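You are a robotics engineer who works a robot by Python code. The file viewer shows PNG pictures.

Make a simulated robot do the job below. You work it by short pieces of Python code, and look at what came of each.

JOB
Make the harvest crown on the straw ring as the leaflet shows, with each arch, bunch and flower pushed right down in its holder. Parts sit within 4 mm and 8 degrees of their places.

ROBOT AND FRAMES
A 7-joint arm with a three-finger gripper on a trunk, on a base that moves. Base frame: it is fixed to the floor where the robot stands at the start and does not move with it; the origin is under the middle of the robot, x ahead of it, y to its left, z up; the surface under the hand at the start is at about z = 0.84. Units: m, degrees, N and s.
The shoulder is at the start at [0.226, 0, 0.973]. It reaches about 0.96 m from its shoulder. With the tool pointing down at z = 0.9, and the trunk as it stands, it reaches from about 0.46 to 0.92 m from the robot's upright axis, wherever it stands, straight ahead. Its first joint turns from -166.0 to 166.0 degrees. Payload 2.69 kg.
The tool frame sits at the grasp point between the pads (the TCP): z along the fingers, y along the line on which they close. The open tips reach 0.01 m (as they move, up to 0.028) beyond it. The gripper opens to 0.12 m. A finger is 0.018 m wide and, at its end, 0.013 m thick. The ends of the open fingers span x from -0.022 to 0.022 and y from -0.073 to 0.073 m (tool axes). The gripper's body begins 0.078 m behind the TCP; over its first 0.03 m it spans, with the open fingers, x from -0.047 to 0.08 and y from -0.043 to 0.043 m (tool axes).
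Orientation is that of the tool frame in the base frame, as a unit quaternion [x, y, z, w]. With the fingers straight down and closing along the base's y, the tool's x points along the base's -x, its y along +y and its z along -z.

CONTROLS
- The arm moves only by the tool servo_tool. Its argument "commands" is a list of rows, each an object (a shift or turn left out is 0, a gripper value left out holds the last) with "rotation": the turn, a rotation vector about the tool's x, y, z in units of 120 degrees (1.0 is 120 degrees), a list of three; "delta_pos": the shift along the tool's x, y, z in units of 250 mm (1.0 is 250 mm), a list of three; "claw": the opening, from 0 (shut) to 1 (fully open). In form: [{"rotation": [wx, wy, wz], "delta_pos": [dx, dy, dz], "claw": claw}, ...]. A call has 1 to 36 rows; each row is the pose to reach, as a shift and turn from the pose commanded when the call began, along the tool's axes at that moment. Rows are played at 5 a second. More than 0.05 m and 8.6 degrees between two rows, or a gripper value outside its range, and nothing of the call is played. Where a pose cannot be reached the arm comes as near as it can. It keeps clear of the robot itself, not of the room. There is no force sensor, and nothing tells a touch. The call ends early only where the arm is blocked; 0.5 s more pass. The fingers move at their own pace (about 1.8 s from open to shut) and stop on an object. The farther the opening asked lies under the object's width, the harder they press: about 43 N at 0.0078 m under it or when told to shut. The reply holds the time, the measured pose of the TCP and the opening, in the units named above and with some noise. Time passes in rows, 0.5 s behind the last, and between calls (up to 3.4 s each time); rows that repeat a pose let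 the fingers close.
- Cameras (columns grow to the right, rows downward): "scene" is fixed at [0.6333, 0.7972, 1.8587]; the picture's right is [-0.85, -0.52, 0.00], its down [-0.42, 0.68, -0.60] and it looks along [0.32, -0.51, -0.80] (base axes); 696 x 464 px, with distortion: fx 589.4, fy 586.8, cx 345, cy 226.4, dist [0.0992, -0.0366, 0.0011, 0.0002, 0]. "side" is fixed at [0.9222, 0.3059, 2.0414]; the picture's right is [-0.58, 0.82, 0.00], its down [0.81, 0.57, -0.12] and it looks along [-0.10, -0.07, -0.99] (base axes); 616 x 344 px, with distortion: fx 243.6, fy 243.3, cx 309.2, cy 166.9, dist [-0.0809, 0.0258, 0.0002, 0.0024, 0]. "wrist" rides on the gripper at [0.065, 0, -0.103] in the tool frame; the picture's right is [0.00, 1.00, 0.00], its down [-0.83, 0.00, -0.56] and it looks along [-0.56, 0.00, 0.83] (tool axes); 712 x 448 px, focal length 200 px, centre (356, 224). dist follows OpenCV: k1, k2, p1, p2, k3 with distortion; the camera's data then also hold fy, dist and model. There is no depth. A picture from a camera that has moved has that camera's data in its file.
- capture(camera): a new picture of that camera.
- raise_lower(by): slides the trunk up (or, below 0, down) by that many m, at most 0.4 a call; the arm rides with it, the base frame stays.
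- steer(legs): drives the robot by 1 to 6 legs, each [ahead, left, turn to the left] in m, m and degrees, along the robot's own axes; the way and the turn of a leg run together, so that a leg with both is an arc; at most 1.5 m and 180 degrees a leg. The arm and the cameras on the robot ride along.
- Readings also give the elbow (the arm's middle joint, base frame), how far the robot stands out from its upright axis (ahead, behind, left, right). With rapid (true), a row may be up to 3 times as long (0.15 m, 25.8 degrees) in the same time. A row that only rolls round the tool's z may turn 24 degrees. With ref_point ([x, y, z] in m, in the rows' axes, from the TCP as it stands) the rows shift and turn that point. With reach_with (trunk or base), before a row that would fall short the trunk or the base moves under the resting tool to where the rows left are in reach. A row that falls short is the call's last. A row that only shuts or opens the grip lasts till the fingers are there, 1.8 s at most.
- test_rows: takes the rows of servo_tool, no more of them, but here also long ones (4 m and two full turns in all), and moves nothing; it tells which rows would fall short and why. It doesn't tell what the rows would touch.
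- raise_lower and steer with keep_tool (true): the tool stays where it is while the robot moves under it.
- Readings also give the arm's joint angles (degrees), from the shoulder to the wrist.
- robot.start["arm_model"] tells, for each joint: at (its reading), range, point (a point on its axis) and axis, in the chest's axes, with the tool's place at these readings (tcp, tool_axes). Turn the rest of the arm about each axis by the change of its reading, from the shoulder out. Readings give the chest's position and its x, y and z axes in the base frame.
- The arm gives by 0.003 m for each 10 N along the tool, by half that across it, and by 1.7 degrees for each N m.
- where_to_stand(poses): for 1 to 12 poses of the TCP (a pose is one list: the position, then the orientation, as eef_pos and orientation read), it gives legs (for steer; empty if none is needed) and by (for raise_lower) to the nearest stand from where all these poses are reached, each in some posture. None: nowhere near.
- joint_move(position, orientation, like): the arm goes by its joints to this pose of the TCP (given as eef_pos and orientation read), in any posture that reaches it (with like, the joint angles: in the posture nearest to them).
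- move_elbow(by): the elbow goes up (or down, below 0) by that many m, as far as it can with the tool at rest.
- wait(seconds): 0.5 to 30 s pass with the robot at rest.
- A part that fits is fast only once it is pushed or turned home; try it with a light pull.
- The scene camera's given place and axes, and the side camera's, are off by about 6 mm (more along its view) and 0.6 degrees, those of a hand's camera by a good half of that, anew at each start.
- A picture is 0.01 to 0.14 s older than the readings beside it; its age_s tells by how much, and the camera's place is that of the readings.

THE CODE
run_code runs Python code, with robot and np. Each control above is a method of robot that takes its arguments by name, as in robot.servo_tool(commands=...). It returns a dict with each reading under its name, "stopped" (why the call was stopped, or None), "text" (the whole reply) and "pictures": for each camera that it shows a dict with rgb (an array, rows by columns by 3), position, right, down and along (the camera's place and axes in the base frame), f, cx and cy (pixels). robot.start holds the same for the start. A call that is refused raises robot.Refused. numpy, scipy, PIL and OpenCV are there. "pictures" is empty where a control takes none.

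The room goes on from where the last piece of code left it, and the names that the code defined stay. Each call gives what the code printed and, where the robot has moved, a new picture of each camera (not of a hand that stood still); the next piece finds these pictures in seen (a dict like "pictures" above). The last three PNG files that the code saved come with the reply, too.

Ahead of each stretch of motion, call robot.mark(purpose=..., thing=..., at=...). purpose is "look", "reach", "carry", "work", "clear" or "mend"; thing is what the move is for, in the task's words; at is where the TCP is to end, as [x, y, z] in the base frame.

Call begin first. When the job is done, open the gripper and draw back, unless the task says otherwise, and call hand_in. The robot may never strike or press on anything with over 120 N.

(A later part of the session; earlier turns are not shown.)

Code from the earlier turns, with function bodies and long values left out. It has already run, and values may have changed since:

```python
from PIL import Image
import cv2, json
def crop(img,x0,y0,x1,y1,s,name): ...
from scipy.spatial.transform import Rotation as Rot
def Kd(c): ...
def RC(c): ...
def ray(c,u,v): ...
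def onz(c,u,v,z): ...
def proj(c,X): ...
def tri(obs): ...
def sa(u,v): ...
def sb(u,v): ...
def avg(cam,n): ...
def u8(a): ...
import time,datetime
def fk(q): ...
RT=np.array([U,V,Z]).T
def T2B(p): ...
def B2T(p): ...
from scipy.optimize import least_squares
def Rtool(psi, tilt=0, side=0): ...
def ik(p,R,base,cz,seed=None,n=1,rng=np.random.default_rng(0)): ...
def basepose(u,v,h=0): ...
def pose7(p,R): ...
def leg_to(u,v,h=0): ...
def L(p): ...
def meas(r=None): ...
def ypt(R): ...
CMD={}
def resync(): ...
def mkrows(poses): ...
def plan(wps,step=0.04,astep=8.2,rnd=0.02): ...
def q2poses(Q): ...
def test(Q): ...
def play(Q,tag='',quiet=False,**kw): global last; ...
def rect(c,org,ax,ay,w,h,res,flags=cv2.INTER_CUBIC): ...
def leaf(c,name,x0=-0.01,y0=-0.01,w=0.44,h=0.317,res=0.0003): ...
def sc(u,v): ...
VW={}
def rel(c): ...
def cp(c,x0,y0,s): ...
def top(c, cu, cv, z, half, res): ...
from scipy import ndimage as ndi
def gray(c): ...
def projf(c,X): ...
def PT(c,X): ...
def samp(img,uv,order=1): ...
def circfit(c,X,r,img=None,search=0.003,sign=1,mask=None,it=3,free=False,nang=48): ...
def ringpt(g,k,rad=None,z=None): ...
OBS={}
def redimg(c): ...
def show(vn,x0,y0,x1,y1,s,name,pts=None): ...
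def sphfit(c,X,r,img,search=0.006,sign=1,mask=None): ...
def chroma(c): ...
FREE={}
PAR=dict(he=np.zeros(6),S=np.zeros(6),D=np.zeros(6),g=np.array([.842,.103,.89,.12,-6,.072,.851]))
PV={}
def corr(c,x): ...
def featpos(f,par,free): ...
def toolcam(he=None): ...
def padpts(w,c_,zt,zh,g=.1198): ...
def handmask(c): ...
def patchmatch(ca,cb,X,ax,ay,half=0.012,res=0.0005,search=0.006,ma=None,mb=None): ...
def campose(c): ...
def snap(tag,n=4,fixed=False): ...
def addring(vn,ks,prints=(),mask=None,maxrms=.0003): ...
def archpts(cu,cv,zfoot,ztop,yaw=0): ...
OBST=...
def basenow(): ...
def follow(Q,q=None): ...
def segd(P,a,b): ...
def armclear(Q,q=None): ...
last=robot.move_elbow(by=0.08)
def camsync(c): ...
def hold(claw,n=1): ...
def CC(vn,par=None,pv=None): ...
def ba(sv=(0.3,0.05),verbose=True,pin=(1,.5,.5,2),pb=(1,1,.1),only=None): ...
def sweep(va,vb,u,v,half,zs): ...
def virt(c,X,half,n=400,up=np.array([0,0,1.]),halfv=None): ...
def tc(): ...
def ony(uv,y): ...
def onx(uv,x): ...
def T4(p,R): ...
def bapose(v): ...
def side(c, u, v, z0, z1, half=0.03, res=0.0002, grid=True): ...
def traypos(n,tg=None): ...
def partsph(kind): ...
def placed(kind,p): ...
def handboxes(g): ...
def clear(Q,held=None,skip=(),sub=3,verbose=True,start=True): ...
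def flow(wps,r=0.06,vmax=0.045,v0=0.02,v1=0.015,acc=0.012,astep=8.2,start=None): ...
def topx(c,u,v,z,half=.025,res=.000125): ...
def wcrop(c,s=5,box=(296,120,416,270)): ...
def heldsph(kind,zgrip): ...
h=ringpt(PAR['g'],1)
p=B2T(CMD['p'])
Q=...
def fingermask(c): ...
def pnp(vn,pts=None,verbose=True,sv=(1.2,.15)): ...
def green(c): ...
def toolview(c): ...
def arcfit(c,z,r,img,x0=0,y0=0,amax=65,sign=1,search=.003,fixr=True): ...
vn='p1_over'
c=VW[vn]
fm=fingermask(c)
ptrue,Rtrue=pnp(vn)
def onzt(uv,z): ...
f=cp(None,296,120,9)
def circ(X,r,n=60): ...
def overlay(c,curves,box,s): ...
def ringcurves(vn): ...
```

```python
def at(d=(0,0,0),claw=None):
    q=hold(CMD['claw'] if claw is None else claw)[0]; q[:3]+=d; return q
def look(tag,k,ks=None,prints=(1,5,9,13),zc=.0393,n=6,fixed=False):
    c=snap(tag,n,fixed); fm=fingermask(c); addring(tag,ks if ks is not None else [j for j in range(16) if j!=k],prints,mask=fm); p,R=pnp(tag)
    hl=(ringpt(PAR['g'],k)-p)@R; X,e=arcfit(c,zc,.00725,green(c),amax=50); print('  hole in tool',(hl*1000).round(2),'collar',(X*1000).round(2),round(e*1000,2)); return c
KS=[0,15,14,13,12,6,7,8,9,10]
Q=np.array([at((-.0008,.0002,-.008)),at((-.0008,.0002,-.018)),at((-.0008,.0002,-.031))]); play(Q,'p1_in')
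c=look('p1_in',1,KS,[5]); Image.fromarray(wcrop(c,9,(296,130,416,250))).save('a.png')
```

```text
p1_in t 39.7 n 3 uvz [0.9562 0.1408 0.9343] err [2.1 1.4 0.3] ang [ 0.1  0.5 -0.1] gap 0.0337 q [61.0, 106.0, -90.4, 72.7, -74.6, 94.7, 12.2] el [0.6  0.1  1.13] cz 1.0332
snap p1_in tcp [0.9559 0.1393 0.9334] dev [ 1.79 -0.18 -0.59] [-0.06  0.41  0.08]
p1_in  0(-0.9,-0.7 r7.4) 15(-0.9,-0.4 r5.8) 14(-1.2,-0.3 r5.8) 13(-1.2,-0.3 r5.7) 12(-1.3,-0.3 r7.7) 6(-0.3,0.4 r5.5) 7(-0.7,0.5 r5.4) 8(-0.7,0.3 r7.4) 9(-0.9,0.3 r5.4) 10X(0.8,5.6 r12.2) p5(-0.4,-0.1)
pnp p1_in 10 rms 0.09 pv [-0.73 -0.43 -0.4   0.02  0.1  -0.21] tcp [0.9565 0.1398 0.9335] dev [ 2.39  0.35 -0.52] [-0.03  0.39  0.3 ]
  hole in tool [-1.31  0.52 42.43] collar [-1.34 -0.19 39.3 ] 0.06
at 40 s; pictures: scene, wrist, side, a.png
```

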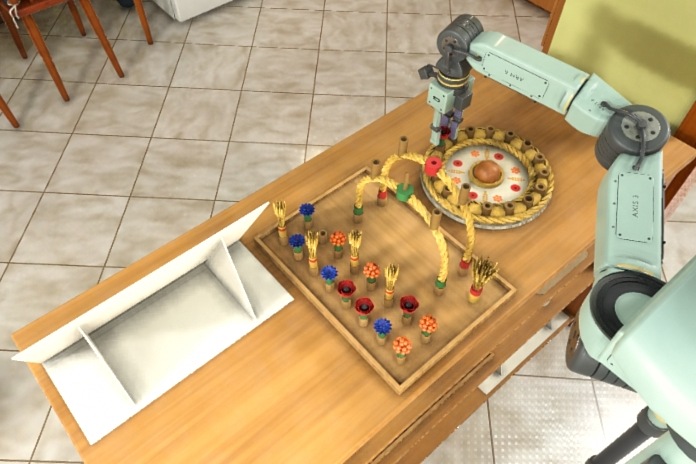

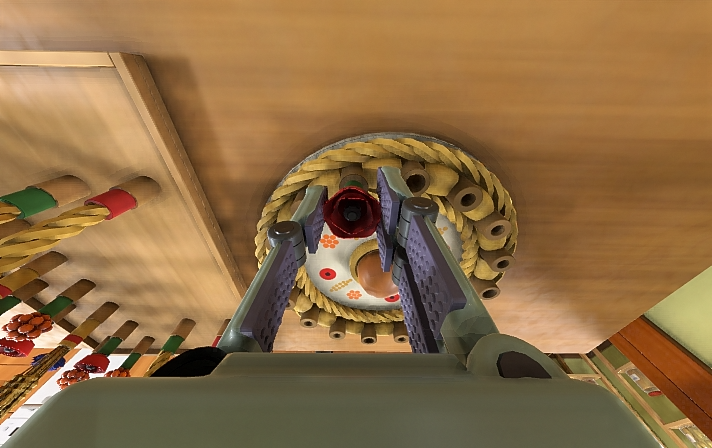

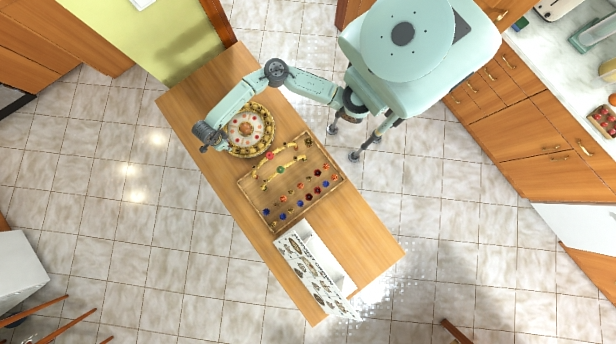

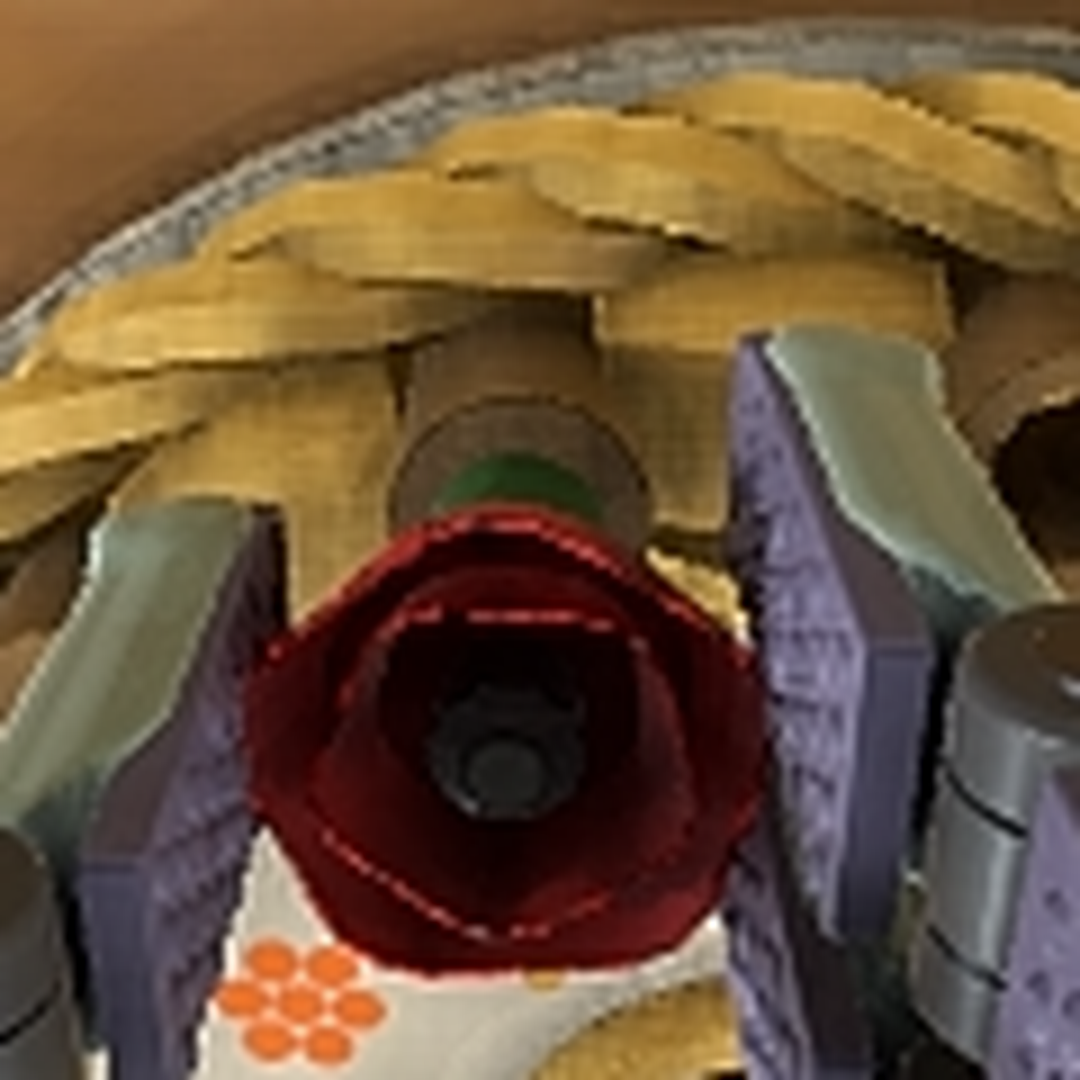

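```python
robot.mark(purpose='work',thing='poppy',at=L(T2B([h[0],h[1],0.930])))
Q=np.array([at((0,0,-.004)),at((0,0,-.008))]); play(Q,'p1_press')
c=look('p1_press',1,KS[:-1],[5]); Image.fromarray(wcrop(c,9,(296,130,416,250))).save('a.png')
```

```text
p1_press t 40.3 n 2 uvz [0.9546 0.1394 0.9313] err [ 0.5 -0.1  5.3] ang [0.1 0.4 0.1] gap 0.0337 q [61.1, 105.6, -90.5, 72.9, -74.8, 94.3, 12.1] el [0.6  0.1  1.13] cz 1.0353
snap p1_press tcp [0.9552 0.1403 0.9307] dev [1.06 0.85 4.74] [0.13 0.26 0.21]
p1_press  0(-1.2,0.4 r7.3) 15(-1.3,0.6 r5.8) 14(-1.6,0.3 r5.8) 13(-1.8,0.3 r5.8) 12(-1.9,0.3 r7.7) 6(-1.8,1.5 r5.6) 7X(-1.5,2.2 r5.2) 8(-1.8,1.2 r7.6) 9(-1.7,1.0 r5.3) p5(-1.3,1.3)
pnp p1_press 9 rms 0.09 pv [ 0.54 -1.11  0.03 -0.03  0.09 -0.1 ] tcp [0.956  0.1396 0.9301] dev [1.92 0.15 4.12] [0.11 0.29 0.34]
  hole in tool [-0.92  0.42 39.07] collar [-1.28  0.1  39.3 ] 0.1
at 40 s; pictures: scene, wrist, side, a.png
```

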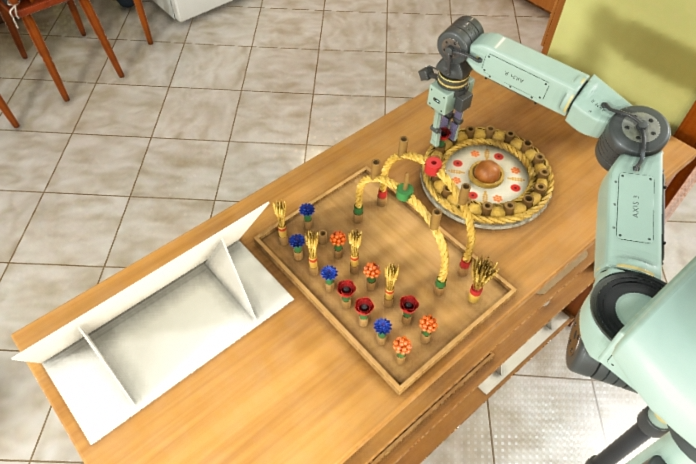

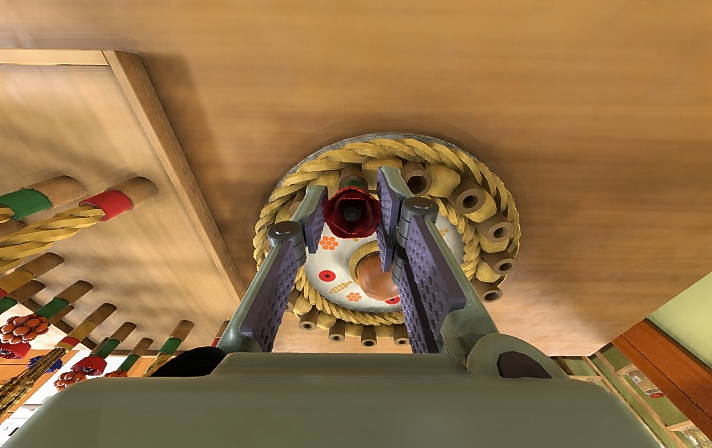

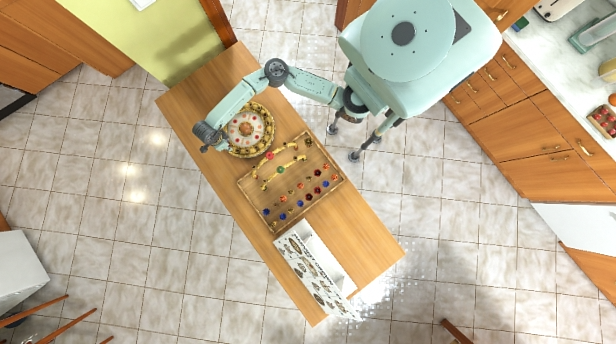

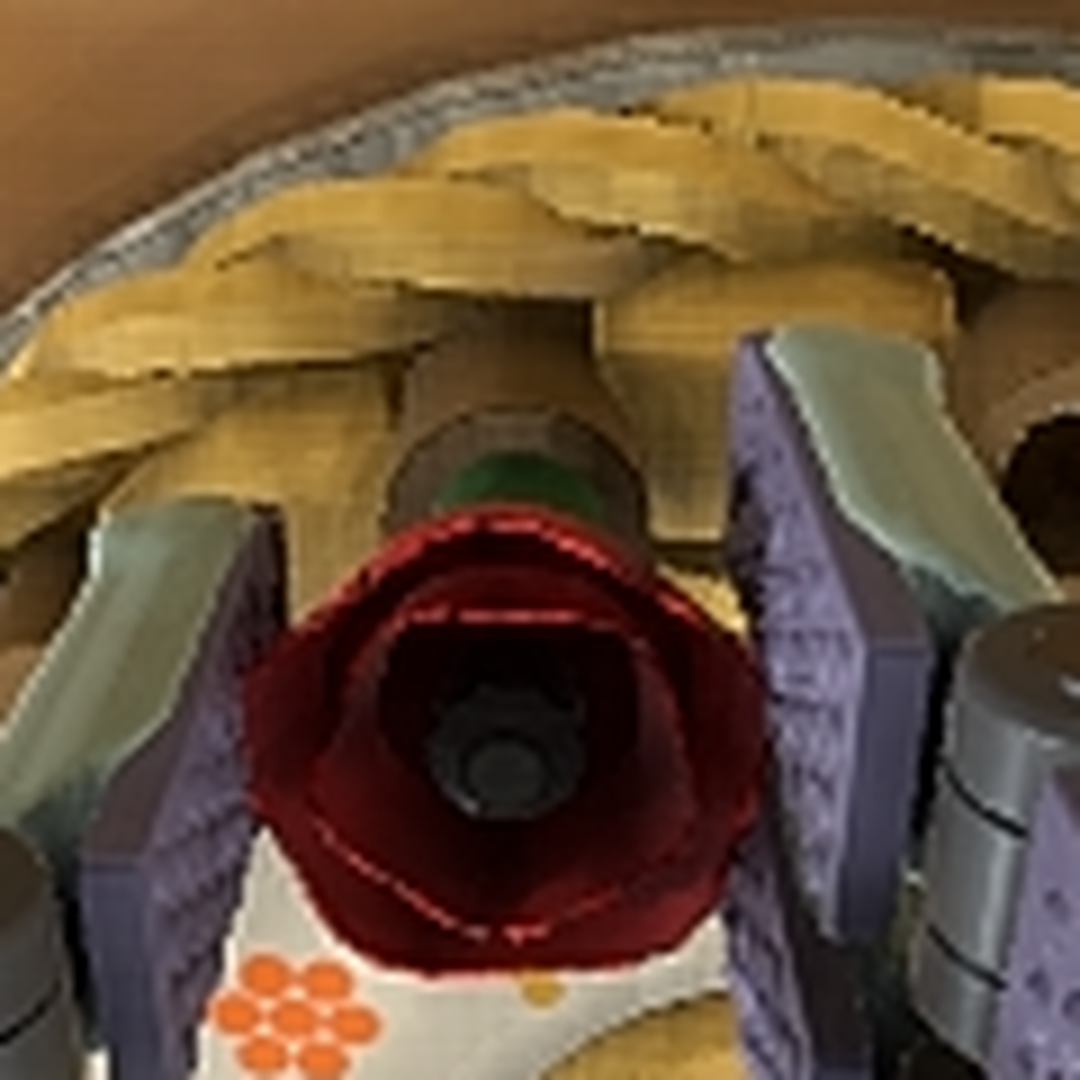

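```python
Q=np.array([at((0,0,.0064))]); play(Q,'p1_pull')
c=look('p1_pull',1,KS[:-1],[5],fixed=True)
```

```text
p1_pull t 41.0 n 1 uvz [0.956  0.1397 0.9322] err [ 1.8  0.3 -0.2] ang [ 0.1  0.3 -0.1] gap 0.0337 q [61.2, 105.9, -90.4, 72.9, -74.6, 94.5, 12.2] el [0.6  0.09 1.13] cz 1.0344
snap p1_pull tcp [0.9539 0.14   0.9334] dev [-0.2  0.6  1. ] [0.02 0.4  0.16]
p1_pull  0(-2.8,-0.0 r7.4) 15(-2.9,-0.1 r5.8) 14(-3.3,-0.4 r5.8) 13(-3.7,-0.7 r5.8) 12(-4.3,-0.7 r7.7) 6(-4.4,1.6 r5.7) 7(-5.1,1.3 r5.7) 8(-4.8,0.6 r7.3) 9(-5.0,0.7 r5.1) p5(-3.4,1.1)
pnp p1_pull 10 rms 0.10 pv [ 0.33 -2.26 -0.21  0.05  0.08 -0.11] tcp [0.956  0.1396 0.9322] dev [ 1.89  0.13 -0.16] [0.02 0.35 0.3 ]
  hole in tool [-0.84  0.34 41.19] collar [-1.32  0.   39.3 ] 0.06
at 41 s; pictures: scene, wrist, side
```

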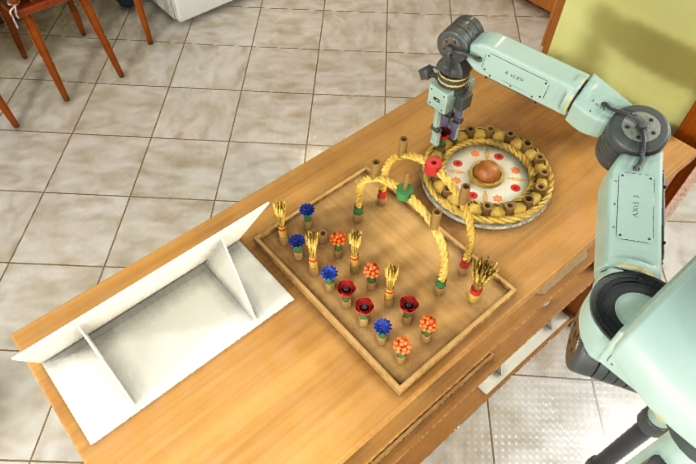

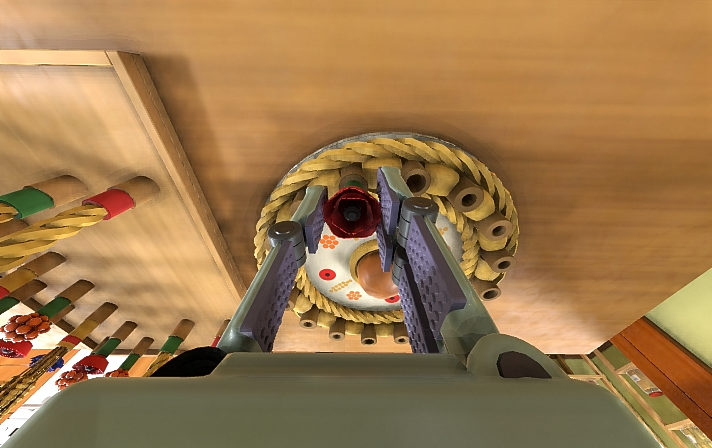

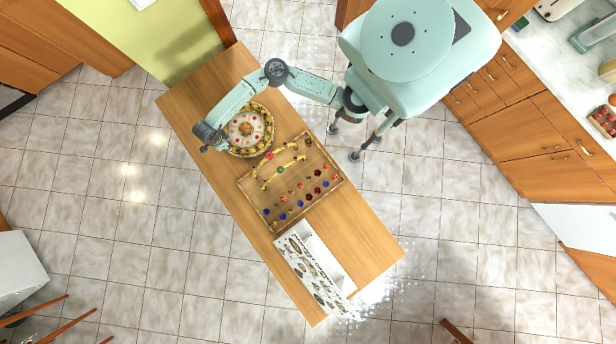

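```python
robot.mark(purpose='work',thing='poppy',at=L(T2B([h[0],h[1],0.930])))
# commanded now = seat + 2.1 mm
Q=np.array([at((0,0,d)) for d in (.012,.025,.025,.014,.002,-.004,-.008,-.0115)]); play(Q,'p1_press2')
c=look('p1_press2',1,KS[:-1],[5]); Image.fromarray(wcrop(c,9,(296,130,416,250))).save('a.png')
```

```text
p1_press2 t 42.7 n 8 uvz [0.9539 0.141  0.93  ] err [-0.3  1.6  9.1] ang [ 0.1 -0.5 -0. ] gap 0.0337 q [61.7, 105.6, -90.4, 74.1, -75.0, 93.6, 12.9] el [0.6  0.09 1.13] cz 1.0339
snap p1_press2 tcp [0.9538 0.1416 0.9294] dev [-0.31  2.18  8.51] [-0.05 -0.21 -0.02]
p1_press2  0(-1.3,1.0 r7.4) 15(-1.2,1.4 r5.8) 14(-1.5,1.3 r5.8) 13(-1.5,1.3 r5.8) 12(-1.6,1.2 r7.6) 6(-0.5,1.7 r5.4) 7(-0.7,1.7 r5.4) 8(-1.4,1.5 r7.3) 9(-1.8,1.6 r5.5) p5(-0.9,1.2)
pnp p1_press2 10 rms 0.10 pv [ 1.16 -0.56 -0.94  0.09 -0.   -0.17] tcp [0.9549 0.1405 0.9298] dev [0.83 1.05 8.89] [ 0.05 -0.3   0.12]
  hole in tool [-0.23  1.28 38.74] collar [-0.8   0.27 39.3 ] 0.05
at 43 s; pictures: scene, wrist, side, a.png
```

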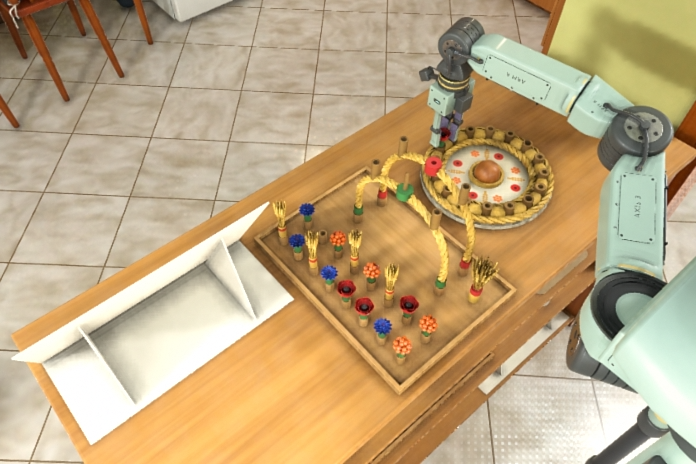

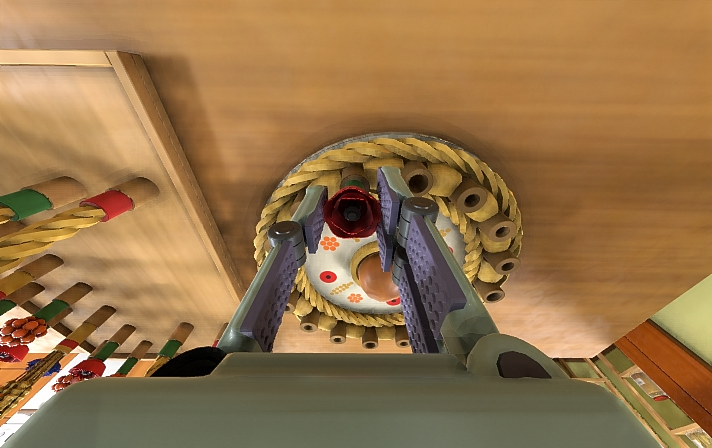

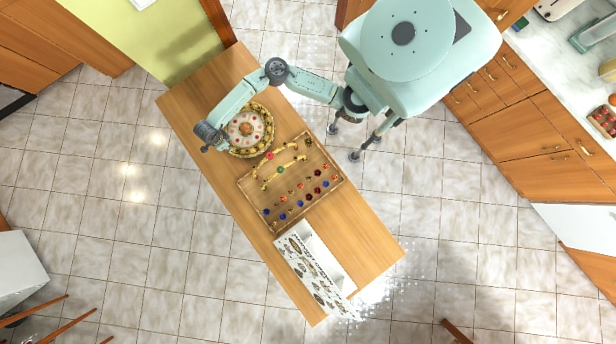

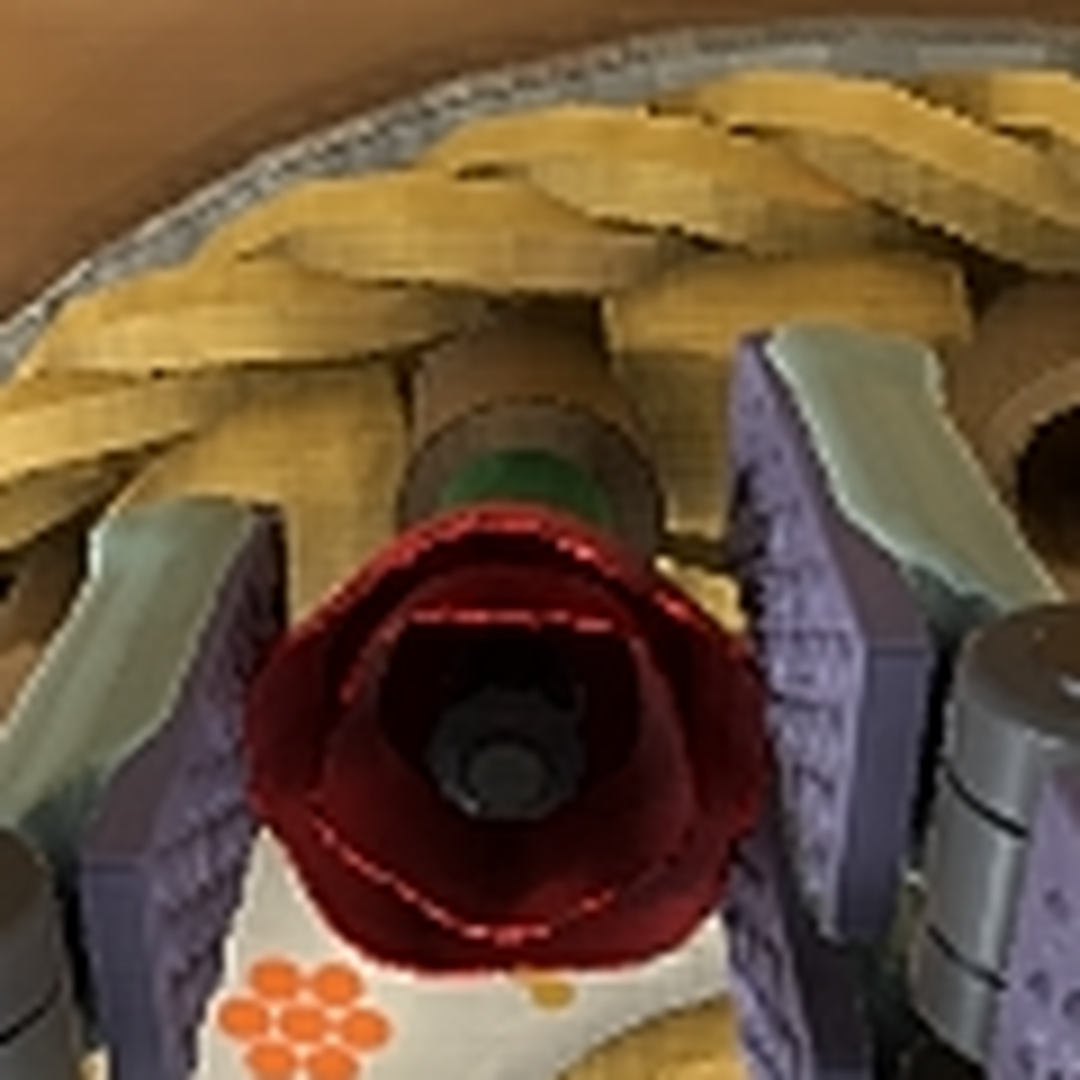

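```python
print(B2T(CMD['p']))
Q=np.array([at((0,0,.006)),at((0,0,.0104))]); play(Q,'p1_pull2')
c=look('p1_pull2',1,KS[:-1],[5])
```

```text
[0.9541 0.1394 0.9209]
p1_pull2 t 43.6 n 2 uvz [0.9549 0.1419 0.9333] err [0.7 2.4 2. ] ang [ 0.1  0.1 -0. ] gap 0.0337 q [61.4, 105.9, -90.4, 73.4, -74.6, 94.2, 12.5] el [0.6  0.1  1.14] cz 1.0347
snap p1_pull2 tcp [0.9546 0.1411 0.932 ] dev [0.46 1.71 0.72] [0.21 0.07 0.15]
p1_pull2  0(-1.2,0.8 r7.4) 15(-1.1,1.1 r5.7) 14(-1.1,1.1 r5.8) 13(-1.0,1.2 r5.8) 12(-0.9,1.1 r7.6) 6(-1.5,1.3 r5.7) 7(-1.4,0.9 r5.7) 8(-0.9,1.0 r7.3) 9(-0.7,1.1 r5.4) p5(-1.2,1.1)
pnp p1_pull2 10 rms 0.07 pv [ 0.56 -1.07 -0.54 -0.03  0.12  0.04] tcp [0.9557 0.1403 0.9319] dev [1.61 0.91 0.6 ] [0.09 0.1  0.19]
  hole in tool [-0.75  1.18 40.85] collar [-0.89  0.45 39.3 ] 0.05
at 44 s; pictures: scene, wrist, side
```

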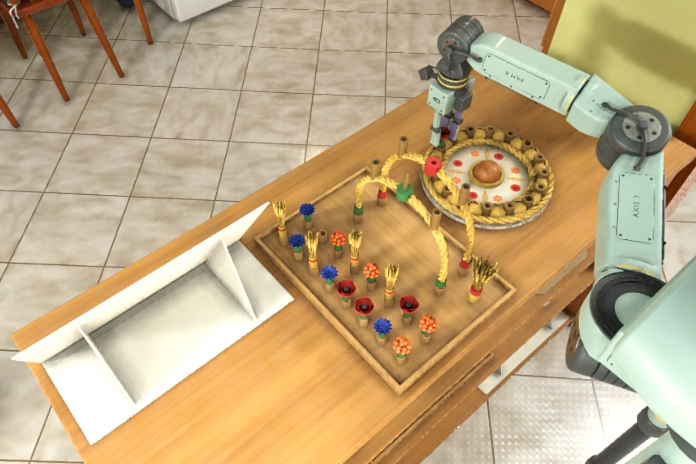

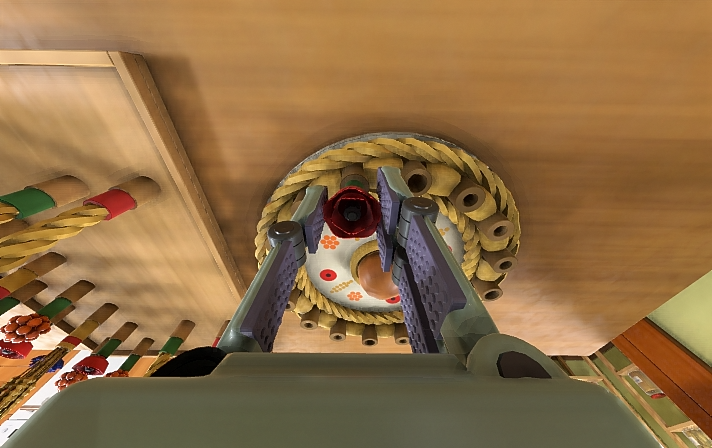

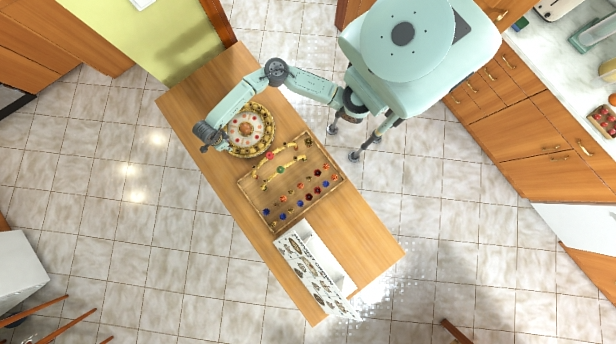

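```python
Q=np.array([at((0,0,d)) for d in (.012,.023,.023,.012,.001,-.004,-.0075,-.0075,-.0028)]); play(Q,'p1_press3')
c=look('p1_press3',1,KS[:-1],[5])
robot.mark(purpose='clear',thing='poppy',at=L(T2B([h[0],h[1],0.99])))
play(hold(0.40),'p1_rel'); c2=look('p1_rel',1,KS[:-1],[5])
Image.fromarray(np.hstack([wcrop(c,7,(306,140,406,250)),wcrop(c2,7,(306,140,406,250))])).save('a.png')
```

```text
p1_press3 t 45.5 n 9 uvz [0.954  0.1408 0.9306] err [-0.1  1.3  2.1] ang [-0.   0.   0.1] gap 0.0337 q [61.6, 105.7, -90.4, 73.8, -74.7, 93.9, 12.7] el [0.6  0.1  1.13] cz 1.0347
snap p1_press3 tcp [0.9533 0.1402 0.9283] dev [-0.85  0.77 -0.23] [0.1  0.02 0.03]
p1_press3  0(-1.5,0.1 r7.4) 15(-1.3,0.8 r5.7) 14(-1.2,1.1 r5.7) 13(-0.9,1.2 r5.7) 12(-0.5,1.3 r7.5) 6(0.7,-0.2 r5.3) 7(1.2,0.3 r5.1) 8(0.8,0.4 r7.4) 9(0.7,0.8 r5.4) p5(-0.3,-0.5)
pnp p1_press3 10 rms 0.10 pv [-0.24 -0.72 -2.17  0.02  0.03 -0.12] tcp [0.9551 0.1404 0.9297] dev [0.98 0.97 1.16] [0.14 0.01 0.15]
  hole in tool [-0.17  1.27 38.61] collar [-1.    0.59 39.3 ] 0.1
p1_rel t 46.3 n 1 uvz [0.9539 0.141  0.9293] err [-0.3  1.6  0.8] ang [-0.   0.   0.1] gap 0.0479 q [61.6, 105.7, -90.5, 73.9, -74.7, 93.9, 12.7] el [0.6  0.1  1.13] cz 1.0348
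snap p1_rel tcp [0.9533 0.1416 0.9279] dev [-0.85  2.16 -0.56] [ 0.12  0.08 -0.02]
p1_rel  0X(-2.2,-1.7 r8.4) 15(-1.8,1.6 r5.7) 14(-1.8,1.8 r5.7) 13(-1.7,1.9 r5.8) 12(-1.4,1.7 r7.6) 6(-0.6,1.6 r5.4) 7(-0.7,1.8 r5.3) 8(-1.2,1.8 r7.3) 9(-1.4,2.0 r5.5) p5(-1.1,1.2)
pnp p1_rel 9 rms 0.11 pv [ 1.32 -0.91 -1.52  0.07  0.01 -0.15] tcp [0.955  0.1403 0.9286] dev [0.88 0.84 0.12] [0.2  0.01 0.11]
  hole in tool [-0.08  1.17 37.56] collar [-1.29  0.82 39.3 ] 0.05
at 46 s; pictures: scene, wrist, side, a.png
```

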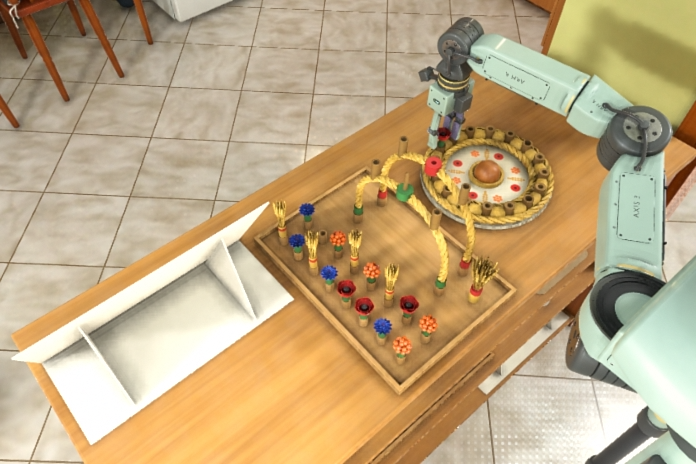

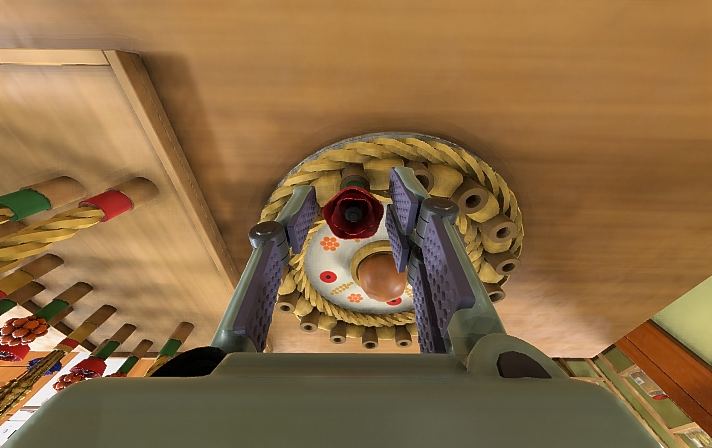

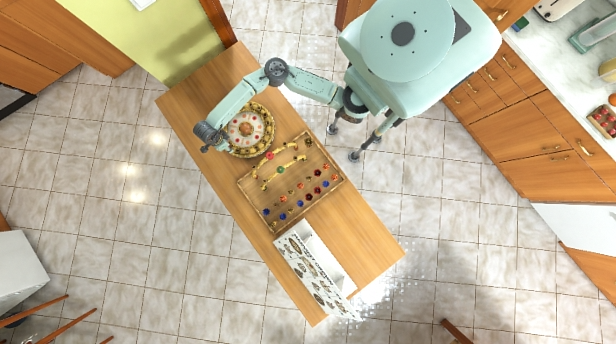

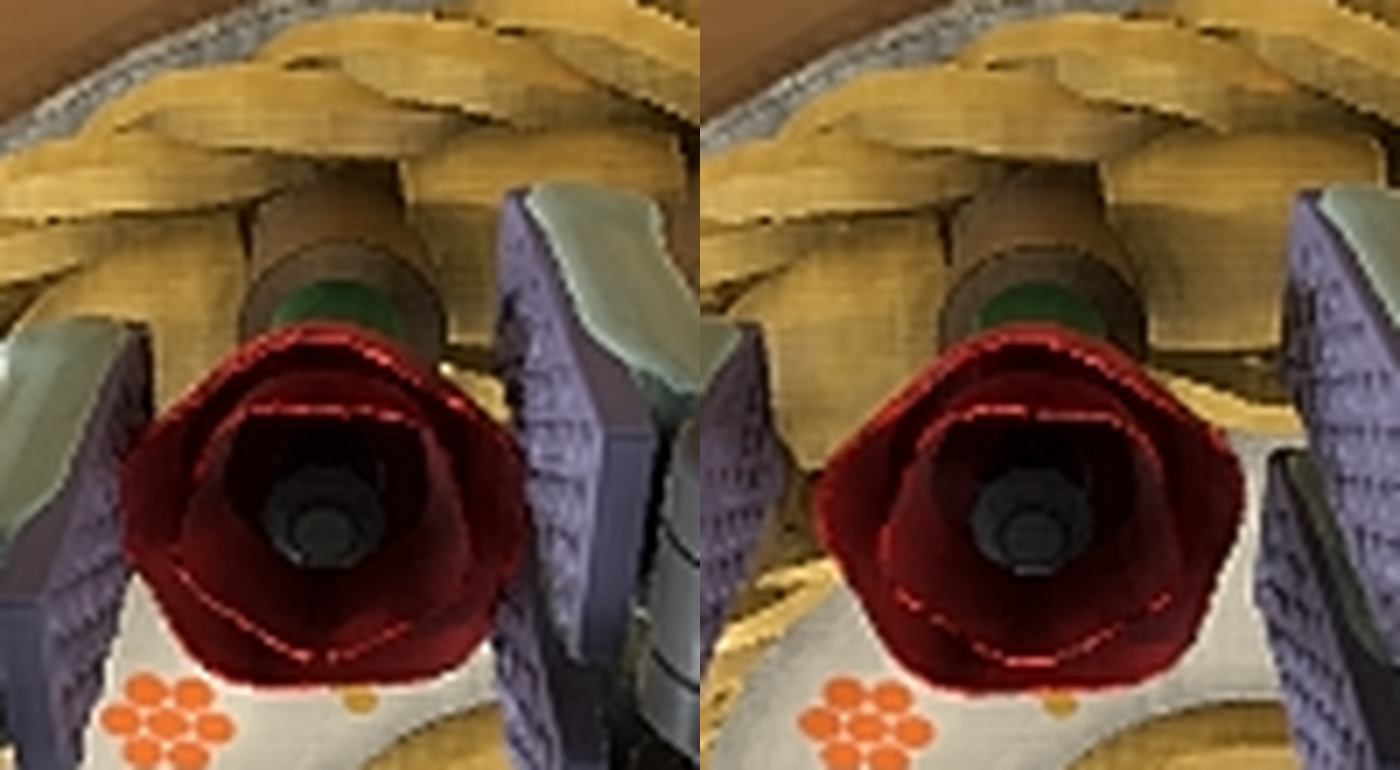

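```python
OBST['R1']=placed('p',ringpt(PAR['g'],1)); FILLED={1:'p'}
def occluded(vn,X,rad,gap,held=None):
    c=CC(vn); o=B2T(c['position']); p,R=bapose(vn); p=B2T(p); R=RT.T@R
    ends=np.r_[[X],circ(X,rad,9)[:-1]]; P=np.concatenate([v for k,v in OBST.items() if k not in('ringh','leaf')]+([np.c_[held[:,:3]@R.T+p,held[:,3]]] if held is not None else []))
    for e in ends:
        if (segd(P[:,:3],o,e+(o-e)*.02)-P[:,3]).min()<0: return True
    uv=PT(c,ends); 
    if (uv<3).any() or (uv[:,0]>708).any() or (uv[:,1]>348).any(): return True
    return samp(VW[vn]['_fm'].astype(float),uv).mean()>.25
def orangefit(c,X):
    im=top(c,X[0],X[1],X[2],.016,.0004); a=np.clip((im[...,0]-im[...,2])/(im[...,0]+10)-.2,0,.35)*(im[...,1]/(im[...,0]+1)<.72); n=a.shape[0]
    yy,xx=np.mgrid[:n,:n]; cx=cy=(n-1)/2
    for i in range(4):
        m=a*(np.hypot(xx-cx,yy-cy)<.0125/.0004)
        if m.sum()<10: return None
        cx=(m*xx).sum()/m.sum(); cy=(m*yy).sum()/m.sum()
    area=(m>.12).sum()*.16; C=np.cov(np.array([xx.ravel(),yy.ravel()]),aweights=m.ravel()); ev=np.sqrt(np.linalg.eigvalsh(C))*.4
    return dict(X=X+np.array([-(cy-(n-1)/2)*.0004,-(cx-(n-1)/2)*.0004,0]),area=area,ev=ev)
def featpos(f,par,free):
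    g=par['g']
    if f in free: return np.array(free[f])
    if f[0]=='h': return ringpt(g,int(f[1:]))
    if f[0] in'ro': return ringpt(g,int(f[1:]),g[5],g[6])
def locate(vn,held=None,verbose=True,skip=()):
    c=VW[vn]; c['_fm']=ndi.binary_erosion(fingermask(c),iterations=1); gap=c['rd']['finger_gap']; PV[vn]=np.zeros(6)
    vis=[f for f,r_ in [('h%d'%k,.008) for k in range(16) if k not in FILLED and k not in skip]+[('r%d'%k,.011) for k in (1,5,9,13)]+[('o%d'%k,.011) for k in (3,7,11,15)] if not occluded(vn,featpos(f,PAR,FREE),r_,gap,held)]
    for it,srch in enumerate((.003,.0012)):
        for k in [k for k in OBS if k[0]==vn]: del OBS[k]
        cc=CC(vn)
        for f in vis:
            X=featpos(f,PAR,FREE)
            if f[0]=='h':
                r0=.0075 if int(f[1:])%4==0 else .0056; o=circfit(cc,X,r0,free=True,search=srch,mask=c['_fm']); ok=o and abs(o['r']-r0)<.0005 and o['rms']<.00025 and o['n']>32
            elif f[0]=='r': o=circfit(cc,X,.0106,img=redimg(cc),free=True,search=srch,mask=c['_fm']); ok=o and abs(o['r']-.0106)<.0006 and o['rms']<.00025 and o['n']>34
            else: o=orangefit(cc,X); ok=o and o['ev'][1]/o['ev'][0]<1.08 and 4.4<o['ev'].mean()<5.7
            if ok: OBS[(vn,f)]=PT(cc,o['X'])
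        if sum(k[0]==vn for k in OBS)<3: print('too few features',vis); return None,None
        pnp(vn,verbose=False); cc=CC(vn)
        for k in [k for k in OBS if k[0]==vn]:
            if np.abs(PT(cc,featpos(k[1],PAR,FREE))-OBS[k]).max()>.5: del OBS[k]
        pnp(vn,verbose=False)
    if verbose: print('  feats',[f for v,f in OBS if v==vn])
    return pnp(vn,verbose=verbose)
cc=CC('p1_rel')
for k in (3,7,11,15):
    X=featpos('o%d'%k,PAR,FREE); o=orangefit(CC('ball_up'),X); print(k,(o['X']-X)*1000,o['area'],o['ev'])
locate('p1_rel'); locate('ball_up')
def fastclear(Q,held,skip,gap=None):
    names=[k for k in OBST if k not in skip]; P=np.concatenate([OBST[k] for k in names]); out=[]
    for q in Q:
        R=RT.T@Rtool(*q[3:6]); X=(P[:,:3]-q[:3])@R; m=(np.abs(X[:,:2]).max(1)<.15)&(X[:,2]<.26)
        if not m.any(): out.append(.1); continue
        X=X[m]; r_=P[m,3]; b=handboxes(q[6]*.12 if held is None else held[1])
        d=(np.linalg.norm(np.maximum(np.maximum(b[:,0::2]-X[:,None],X[:,None]-b[:,1::2]),0),axis=2).min(1)-r_).min()
        if held is not None: d=min(d,((np.linalg.norm(X[:,None]-held[0][:,:3],axis=2)-held[0][:,3]).min(1)-r_).min())
        out.append(d)
    return np.array(out)
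def zmax(u,v):
    x,y,hd=last['robot x, y, heading']; sh=B2T([x+.226*np.cos(np.radians(hd)),y+.226*np.sin(np.radians(hd)),0]); r_=np.hypot(u-sh[0],v-sh[1])+.226
    return np.interp(r_,[.5,.62,.7,.78,.84,.88,.9],[1.195,1.185,1.178,1.165,1.15,1.10,1.0])
def route(goal,held=None,skip=(),lift=.05,drop=.04,margin=.02,claw=None,start=None,**kw):
    """shortest smooth way: straight up, round or over the arches, straight down"""
    s=hold(CMD['claw'])[0] if start is None else np.array(start); g=np.array(goal,float); best=None; cl=s[6] if claw is None else claw; cands=[]
    va,vb=(.28,.465) if s[1]<g[1] else (.465,.28)
    for ua in (.64,.66,.68,.70,.74,.78,.86,.90,.93,.96,.985,1.0,None):
        for z in (1.0,1.02,1.04,1.06,1.08,1.10,1.12,1.14,1.16,1.175):
            for ea,eb in ((0,0),(.03,.03),(.06,.06),(0.1,0.1),(.06,0),(0,.06),(.1,.03),(.03,.1)):
                za=min(s[2]+lift+.025+ea,max(z,s[2]+lift+.02)); zb=min(g[2]+drop+.025+eb,max(z,g[2]+drop+.02))
                u1,u2=(ua,ua) if ua else (np.interp((va-s[1])/(g[1]-s[1]),[0,1],[s[0],g[0]]),np.interp((vb-s[1])/(g[1]-s[1]),[0,1],[s[0],g[0]]))
                if z>min(zmax(u1,va),zmax(u2,vb)) or za>zmax(*s[:2]) or zb>zmax(*g[:2]): continue
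                pts=np.array([[s[0],s[1],za],[u1,va,z],[u2,vb,z],[g[0],g[1],zb]]); ln=np.linalg.norm(np.diff(np.r_[[s[:3]],pts,[g[:3]]],axis=0),axis=1)
                cands.append((ln.sum(),pts,ln,za-s[2]-lift,zb-g[2]-drop))
    cands.sort(key=lambda c:c[0]); seen_=set()
    for tot,pts,ln,ra,rb in cands:
        key=tuple(pts.round(3).ravel())
        if key in seen_: continue
        seen_.add(key); fr=np.r_[0,np.cumsum(ln[1:4])]/ln[1:4].sum()
        wps=[(*pts[i],*(s[3:6]+(g[3:6]-s[3:6])*fr[i]),s[6] if i==0 else cl,(ra,.06,.06,rb)[i]) for i in range(4)]+[(*g[:6],cl)]
        Q=flow(wps,start=s,vmax=.015,v0=.015,v1=.015); far=(np.hypot(*(Q[:,:2]-s[:2]).T)>.006)&(np.hypot(*(Q[:,:2]-g[:2]).T)>.006)
        near=np.minimum(np.hypot(*(Q[:,:2]-s[:2]).T),np.hypot(*(Q[:,:2]-g[:2]).T)); need=np.minimum(margin,.008+near*.3)
        if (fastclear(Q[far],held,skip)>need[far]).all():
            Q=flow(wps,start=s,**kw); print('route',pts.round(3).tolist(),'len %.2f'%tot); return Q
    print('NO ROUTE')
ZG=dict(p=.916,o=.919,b=.914,w=.905)
t0=time.time(); Q=route((*traypos('p2'),ZG['p'],0,0,0),lift=.035,drop=.05,claw=.40); print(time.time()-t0); clear(Q,skip=('p2','R1')); F=armclear(Q)
```

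```text
3 [ 0.1225 -0.0202  0.    ] 297.12 [4.9488 5.0283]
7 [-0.2197  0.1375  0.    ] 249.28 [4.8534 4.8891]
Traceback (most recent call last):
  File "code46", line 47, in <module>
    X=featpos('o%d'%k,PAR,FREE); o=orangefit(CC('ball_up'),X); print(k,(o['X']-X)*1000,o['area'],o['ev'])
                                                                        ~^^^^^
TypeError: 'NoneType' object is not subscriptable
at 46 s; pictures: none, as the robot has not moved
```

```python
locate('p1_rel'); locate('ball_up')
def fastclear(Q,held,skip,gap=None):
    names=[k for k in OBST if k not in skip]; P=np.concatenate([OBST[k] for k in names]); out=[]
    for q in Q:
        R=RT.T@Rtool(*q[3:6]); X=(P[:,:3]-q[:3])@R; m=(np.abs(X[:,:2]).max(1)<.17)&(X[:,2]<.28)
        if not m.any(): out.append(.1); continue
        X=X[m]; r_=P[m,3]; b=handboxes(q[6]*.12 if held is None else held[1])
        d=(np.linalg.norm(np.maximum(np.maximum(b[:,0::2]-X[:,None],X[:,None]-b[:,1::2]),0),axis=2).min(1)-r_).min()
        if held is not None: d=min(d,((np.linalg.norm(X[:,None]-held[0][:,:3],axis=2)-held[0][:,3]).min(1)-r_).min())
        out.append(d)
    return np.array(out)
def zmax(u,v):
    x,y,hd=last['robot x, y, heading']; sh=B2T([x+.226*np.cos(np.radians(hd)),y+.226*np.sin(np.radians(hd)),0]); r_=np.hypot(u-sh[0],v-sh[1])+.226
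    return np.interp(r_,[.5,.62,.7,.78,.84,.88,.9],[1.195,1.185,1.178,1.165,1.15,1.10,1.0])
def route(goal,held=None,skip=(),lift=.05,drop=.04,margin=.02,claw=None,start=None,uas=(.64,.66,.68,.70,.74,.78,.86,.90,.93,.96,.985,1.0,None),**kw):
    """shortest smooth way: straight up, round or over the arches, straight down"""
    s=hold(CMD['claw'])[0] if start is None else np.array(start); g=np.array(goal,float); best=None; cl=s[6] if claw is None else claw; cands=[]
    va,vb=(.28,.465) if s[1]<g[1] else (.465,.28)
    for ua in uas:
        for z in (1.0,1.02,1.04,1.06,1.08,1.10,1.12,1.14,1.16,1.175):
            for ea,eb in ((0,0),(.03,.03),(.06,.06),(0.1,0.1),(.06,0),(0,.06),(.1,.03),(.03,.1)):
                za=min(s[2]+lift+.025+ea,max(z,s[2]+lift+.02)); zb=min(g[2]+drop+.025+eb,max(z,g[2]+drop+.02))
                u1,u2=(ua,ua) if ua else (np.interp((va-s[1])/(g[1]-s[1]),[0,1],[s[0],g[0]]),np.interp((vb-s[1])/(g[1]-s[1]),[0,1],[s[0],g[0]]))
                if z>min(zmax(u1,va),zmax(u2,vb)) or za>zmax(*s[:2]) or zb>zmax(*g[:2]): continue
                pts=np.array([[s[0],s[1],za],[u1,va,z],[u2,vb,z],[g[0],g[1],zb]]); ln=np.linalg.norm(np.diff(np.r_[[s[:3]],pts,[g[:3]]],axis=0),axis=1)
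                cands.append((ln.sum(),pts,ln,za-s[2]-lift,zb-g[2]-drop))
    cands.sort(key=lambda c:c[0]); seen_=set()
    for tot,pts,ln,ra,rb in cands:
        key=tuple(pts.round(3).ravel())
        if key in seen_: continue
        seen_.add(key); fr=np.r_[0,np.cumsum(ln[1:4])]/ln[1:4].sum()
        wps=[(*pts[i],*(s[3:6]+(g[3:6]-s[3:6])*fr[i]),s[6] if i==0 else cl,(ra,.06,.06,rb)[i]) for i in range(4)]+[(*g[:6],cl)]
        Q=flow(wps,start=s,vmax=.015,v0=.015,v1=.015); near=np.minimum(np.hypot(*(Q[:,:2]-s[:2]).T),np.hypot(*(Q[:,:2]-g[:2]).T)); far=near>.006; need=np.minimum(margin,.008+near*.3)
        if (fastclear(Q[far][::4],held,skip)>need[far][::4]).all() and (fastclear(Q[far],held,skip)>need[far]).all():
            Q=flow(wps,start=s,**kw); print('route',pts.round(3).tolist(),'len %.2f'%tot); return Q
    print('NO ROUTE')
ZG=dict(p=.916,o=.919,b=.914,w=.905)
for n in ('p2','p3','p4'):
    t0=time.time(); Q=route((*traypos(n),ZG['p'],0,0,0),lift=.035,drop=.05,claw=.40); print(time.time()-t0); clear(Q,skip=(n,'R1')); F=armclear(Q)
```

```text
feats ['h5', 'h6', 'h7', 'h9', 'h12', 'h13', 'h14', 'h15', 'r5', 'o3', 'o7']
pnp p1_rel 11 rms 0.14 pv [ 1.25 -0.91 -1.59  0.08  0.02 -0.15] tcp [0.955  0.1403 0.9287] dev [0.93 0.9  0.18] [0.19 0.01 0.11]
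  feats ['h0', 'h2', 'h3', 'h4', 'h5', 'h7', 'h8', 'h12', 'h13', 'h14', 'h15', 'r1', 'r5', 'r9', 'r13', 'o3', 'o7', 'o15']
pnp ball_up 18 rms 0.07 pv [ 0.69  0.74 -2.02 -0.09  0.13  0.04] tcp [0.8492 0.1247 1.0214] dev [-0.77 -0.35  1.41] [-0.28 -0.2  -0.22]
route [[0.954, 0.139, 0.988], [0.985, 0.28, 1.04], [0.985, 0.465, 1.04], [0.792, 0.569, 1.04]] len 0.74
2.777754545211792
hand 0.012 (o2, row 16.0)  rows 17
arm clearance 0.048 at row 16; max ik err 0.0000; end q [ 35. 116. -88. 114. -65.  81.  78.] elbow [0.69 0.23 1.19]
route [[0.954, 0.139, 0.988], [0.985, 0.28, 1.04], [0.985, 0.465, 1.04], [0.742, 0.569, 1.04]] len 0.79
3.7807319164276123
hand 0.006 (w4, row 16.7)  rows 18
arm clearance 0.062 at row 17; max ik err 0.0000; end q [ 38. 119. -86. 123. -63.  78.  84.] elbow [0.67 0.22 1.21]
route [[0.954, 0.139, 0.988], [0.66, 0.28, 1.06], [0.66, 0.465, 1.06], [0.692, 0.504, 0.991]] len 0.74
1.851717472076416
hand 0.006 (w4, row 18.0)  rows 18
arm clearance 0.048 at row 17; max ik err 0.0001; end q [ 53. 123. -79. 136. -60.  74.  81.] elbow [0.61 0.16 1.23]
at 46 s; pictures: none, as the robot has not moved
```

```python
TG=np.array([.9918,.5047,0,.05,.065]); NAME=dict(p='poppy',o='orange berry flower',b='cornflower',w='wheat bunch',t='top sheaf')
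def reach(n,psi=0,claw=.40,open_first=None,skip=(),**kw):
    goal=(*traypos(n),ZG[n[0]],psi,0,0); s=hold(CMD['claw'] if open_first is None else open_first)[0]
    Q=route(goal,start=s,claw=claw,**{**dict(lift=.035,drop=.05),**kw}); clear(Q,skip=(n,)+tuple(skip)); F=armclear(Q)
    return Q
def headcentre(c,kind,z):
    t=toolview(c); im=rect(t,np.array([.025,-.025,z]),np.array([0,1.,0]),np.array([-1.,0,0]),.05+1e-9,.05+1e-9,.00025); R_,G_,B_=im[...,0],im[...,1],im[...,2]
    m={'p':(G_<.38*R_+4)|(im.sum(2)<130)&(G_<R_*1.2),'o':(G_<.56*R_)&(R_>60),'b':(B_>R_*1.4)&(B_>G_*1.3)}[kind]
    m=ndi.binary_fill_holes(ndi.binary_closing(m,iterations=2)); m=ndi.binary_opening(m,iterations=3); lab,nn=ndi.label(m); m=lab==lab[100,100]
    yy,xx=np.nonzero(m); return np.array([.025-(yy.mean()+.5)*.00025,-.025+(xx.mean()+.5)*.00025])*1000,np.sqrt(m.sum()/np.pi)*.25
for v_ in ('p1_at','p1_grip','p1_over','p1_rel'): print(v_,headcentre(VW[v_],'p',.002))
Q=reach('p2',skip=('R1',))
robot.mark(purpose='reach',thing='poppy',at=L(T2B(Q[-1][:3])))
play(Q,'p2_at'); c=snap('p2_at',4); print(headcentre(c,'p',.002),arcfit(c,.0385,.00725,green(c),amax=50))
Image.fromarray(wcrop(c,5)).save('a.png')
```

```text
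p1_at (array([-1.4294,  1.0669]), np.float64(18.37247234125074))
p1_grip (array([-0.5608, -0.7171]), np.float64(18.644417129011728))
p1_over (array([-0.7999, -0.4473]), np.float64(18.256241267093163))
p1_rel (array([-0.287 ,  0.6134]), np.float64(18.539015605121755))
route [[0.954, 0.139, 0.988], [0.985, 0.28, 1.04], [0.985, 0.465, 1.04], [0.792, 0.57, 1.04]] len 0.74
hand 0.012 (o2, row 16.0)  rows 17
arm clearance 0.048 at row 16; max ik err 0.0000; end q [ 35. 116. -88. 114. -65.  81.  78.] elbow [0.69 0.23 1.2 ]
p2_at t 50.2 n 17 uvz [0.7938 0.5745 0.9175] err [2.  4.8 1.5] ang [-0.   0.   0.1] gap 0.0479 q [33.7, 108.3, -83.3, 113.7, -70.6, 88.5, 80.9] el [0.7  0.22 1.15] cz 1.033
snap p2_at tcp [0.7926 0.5735 0.9173] dev [0.79 3.85 1.3 ] [ 0.13 -0.04  0.02]
(array([-1.6913,  4.174 ]), np.float64(18.153517676738463)) (array([-0.0005,  0.0036,  0.0385]), np.float64(5.75073860547123e-05))
at 50 s; pictures: scene, wrist, side, a.png
```

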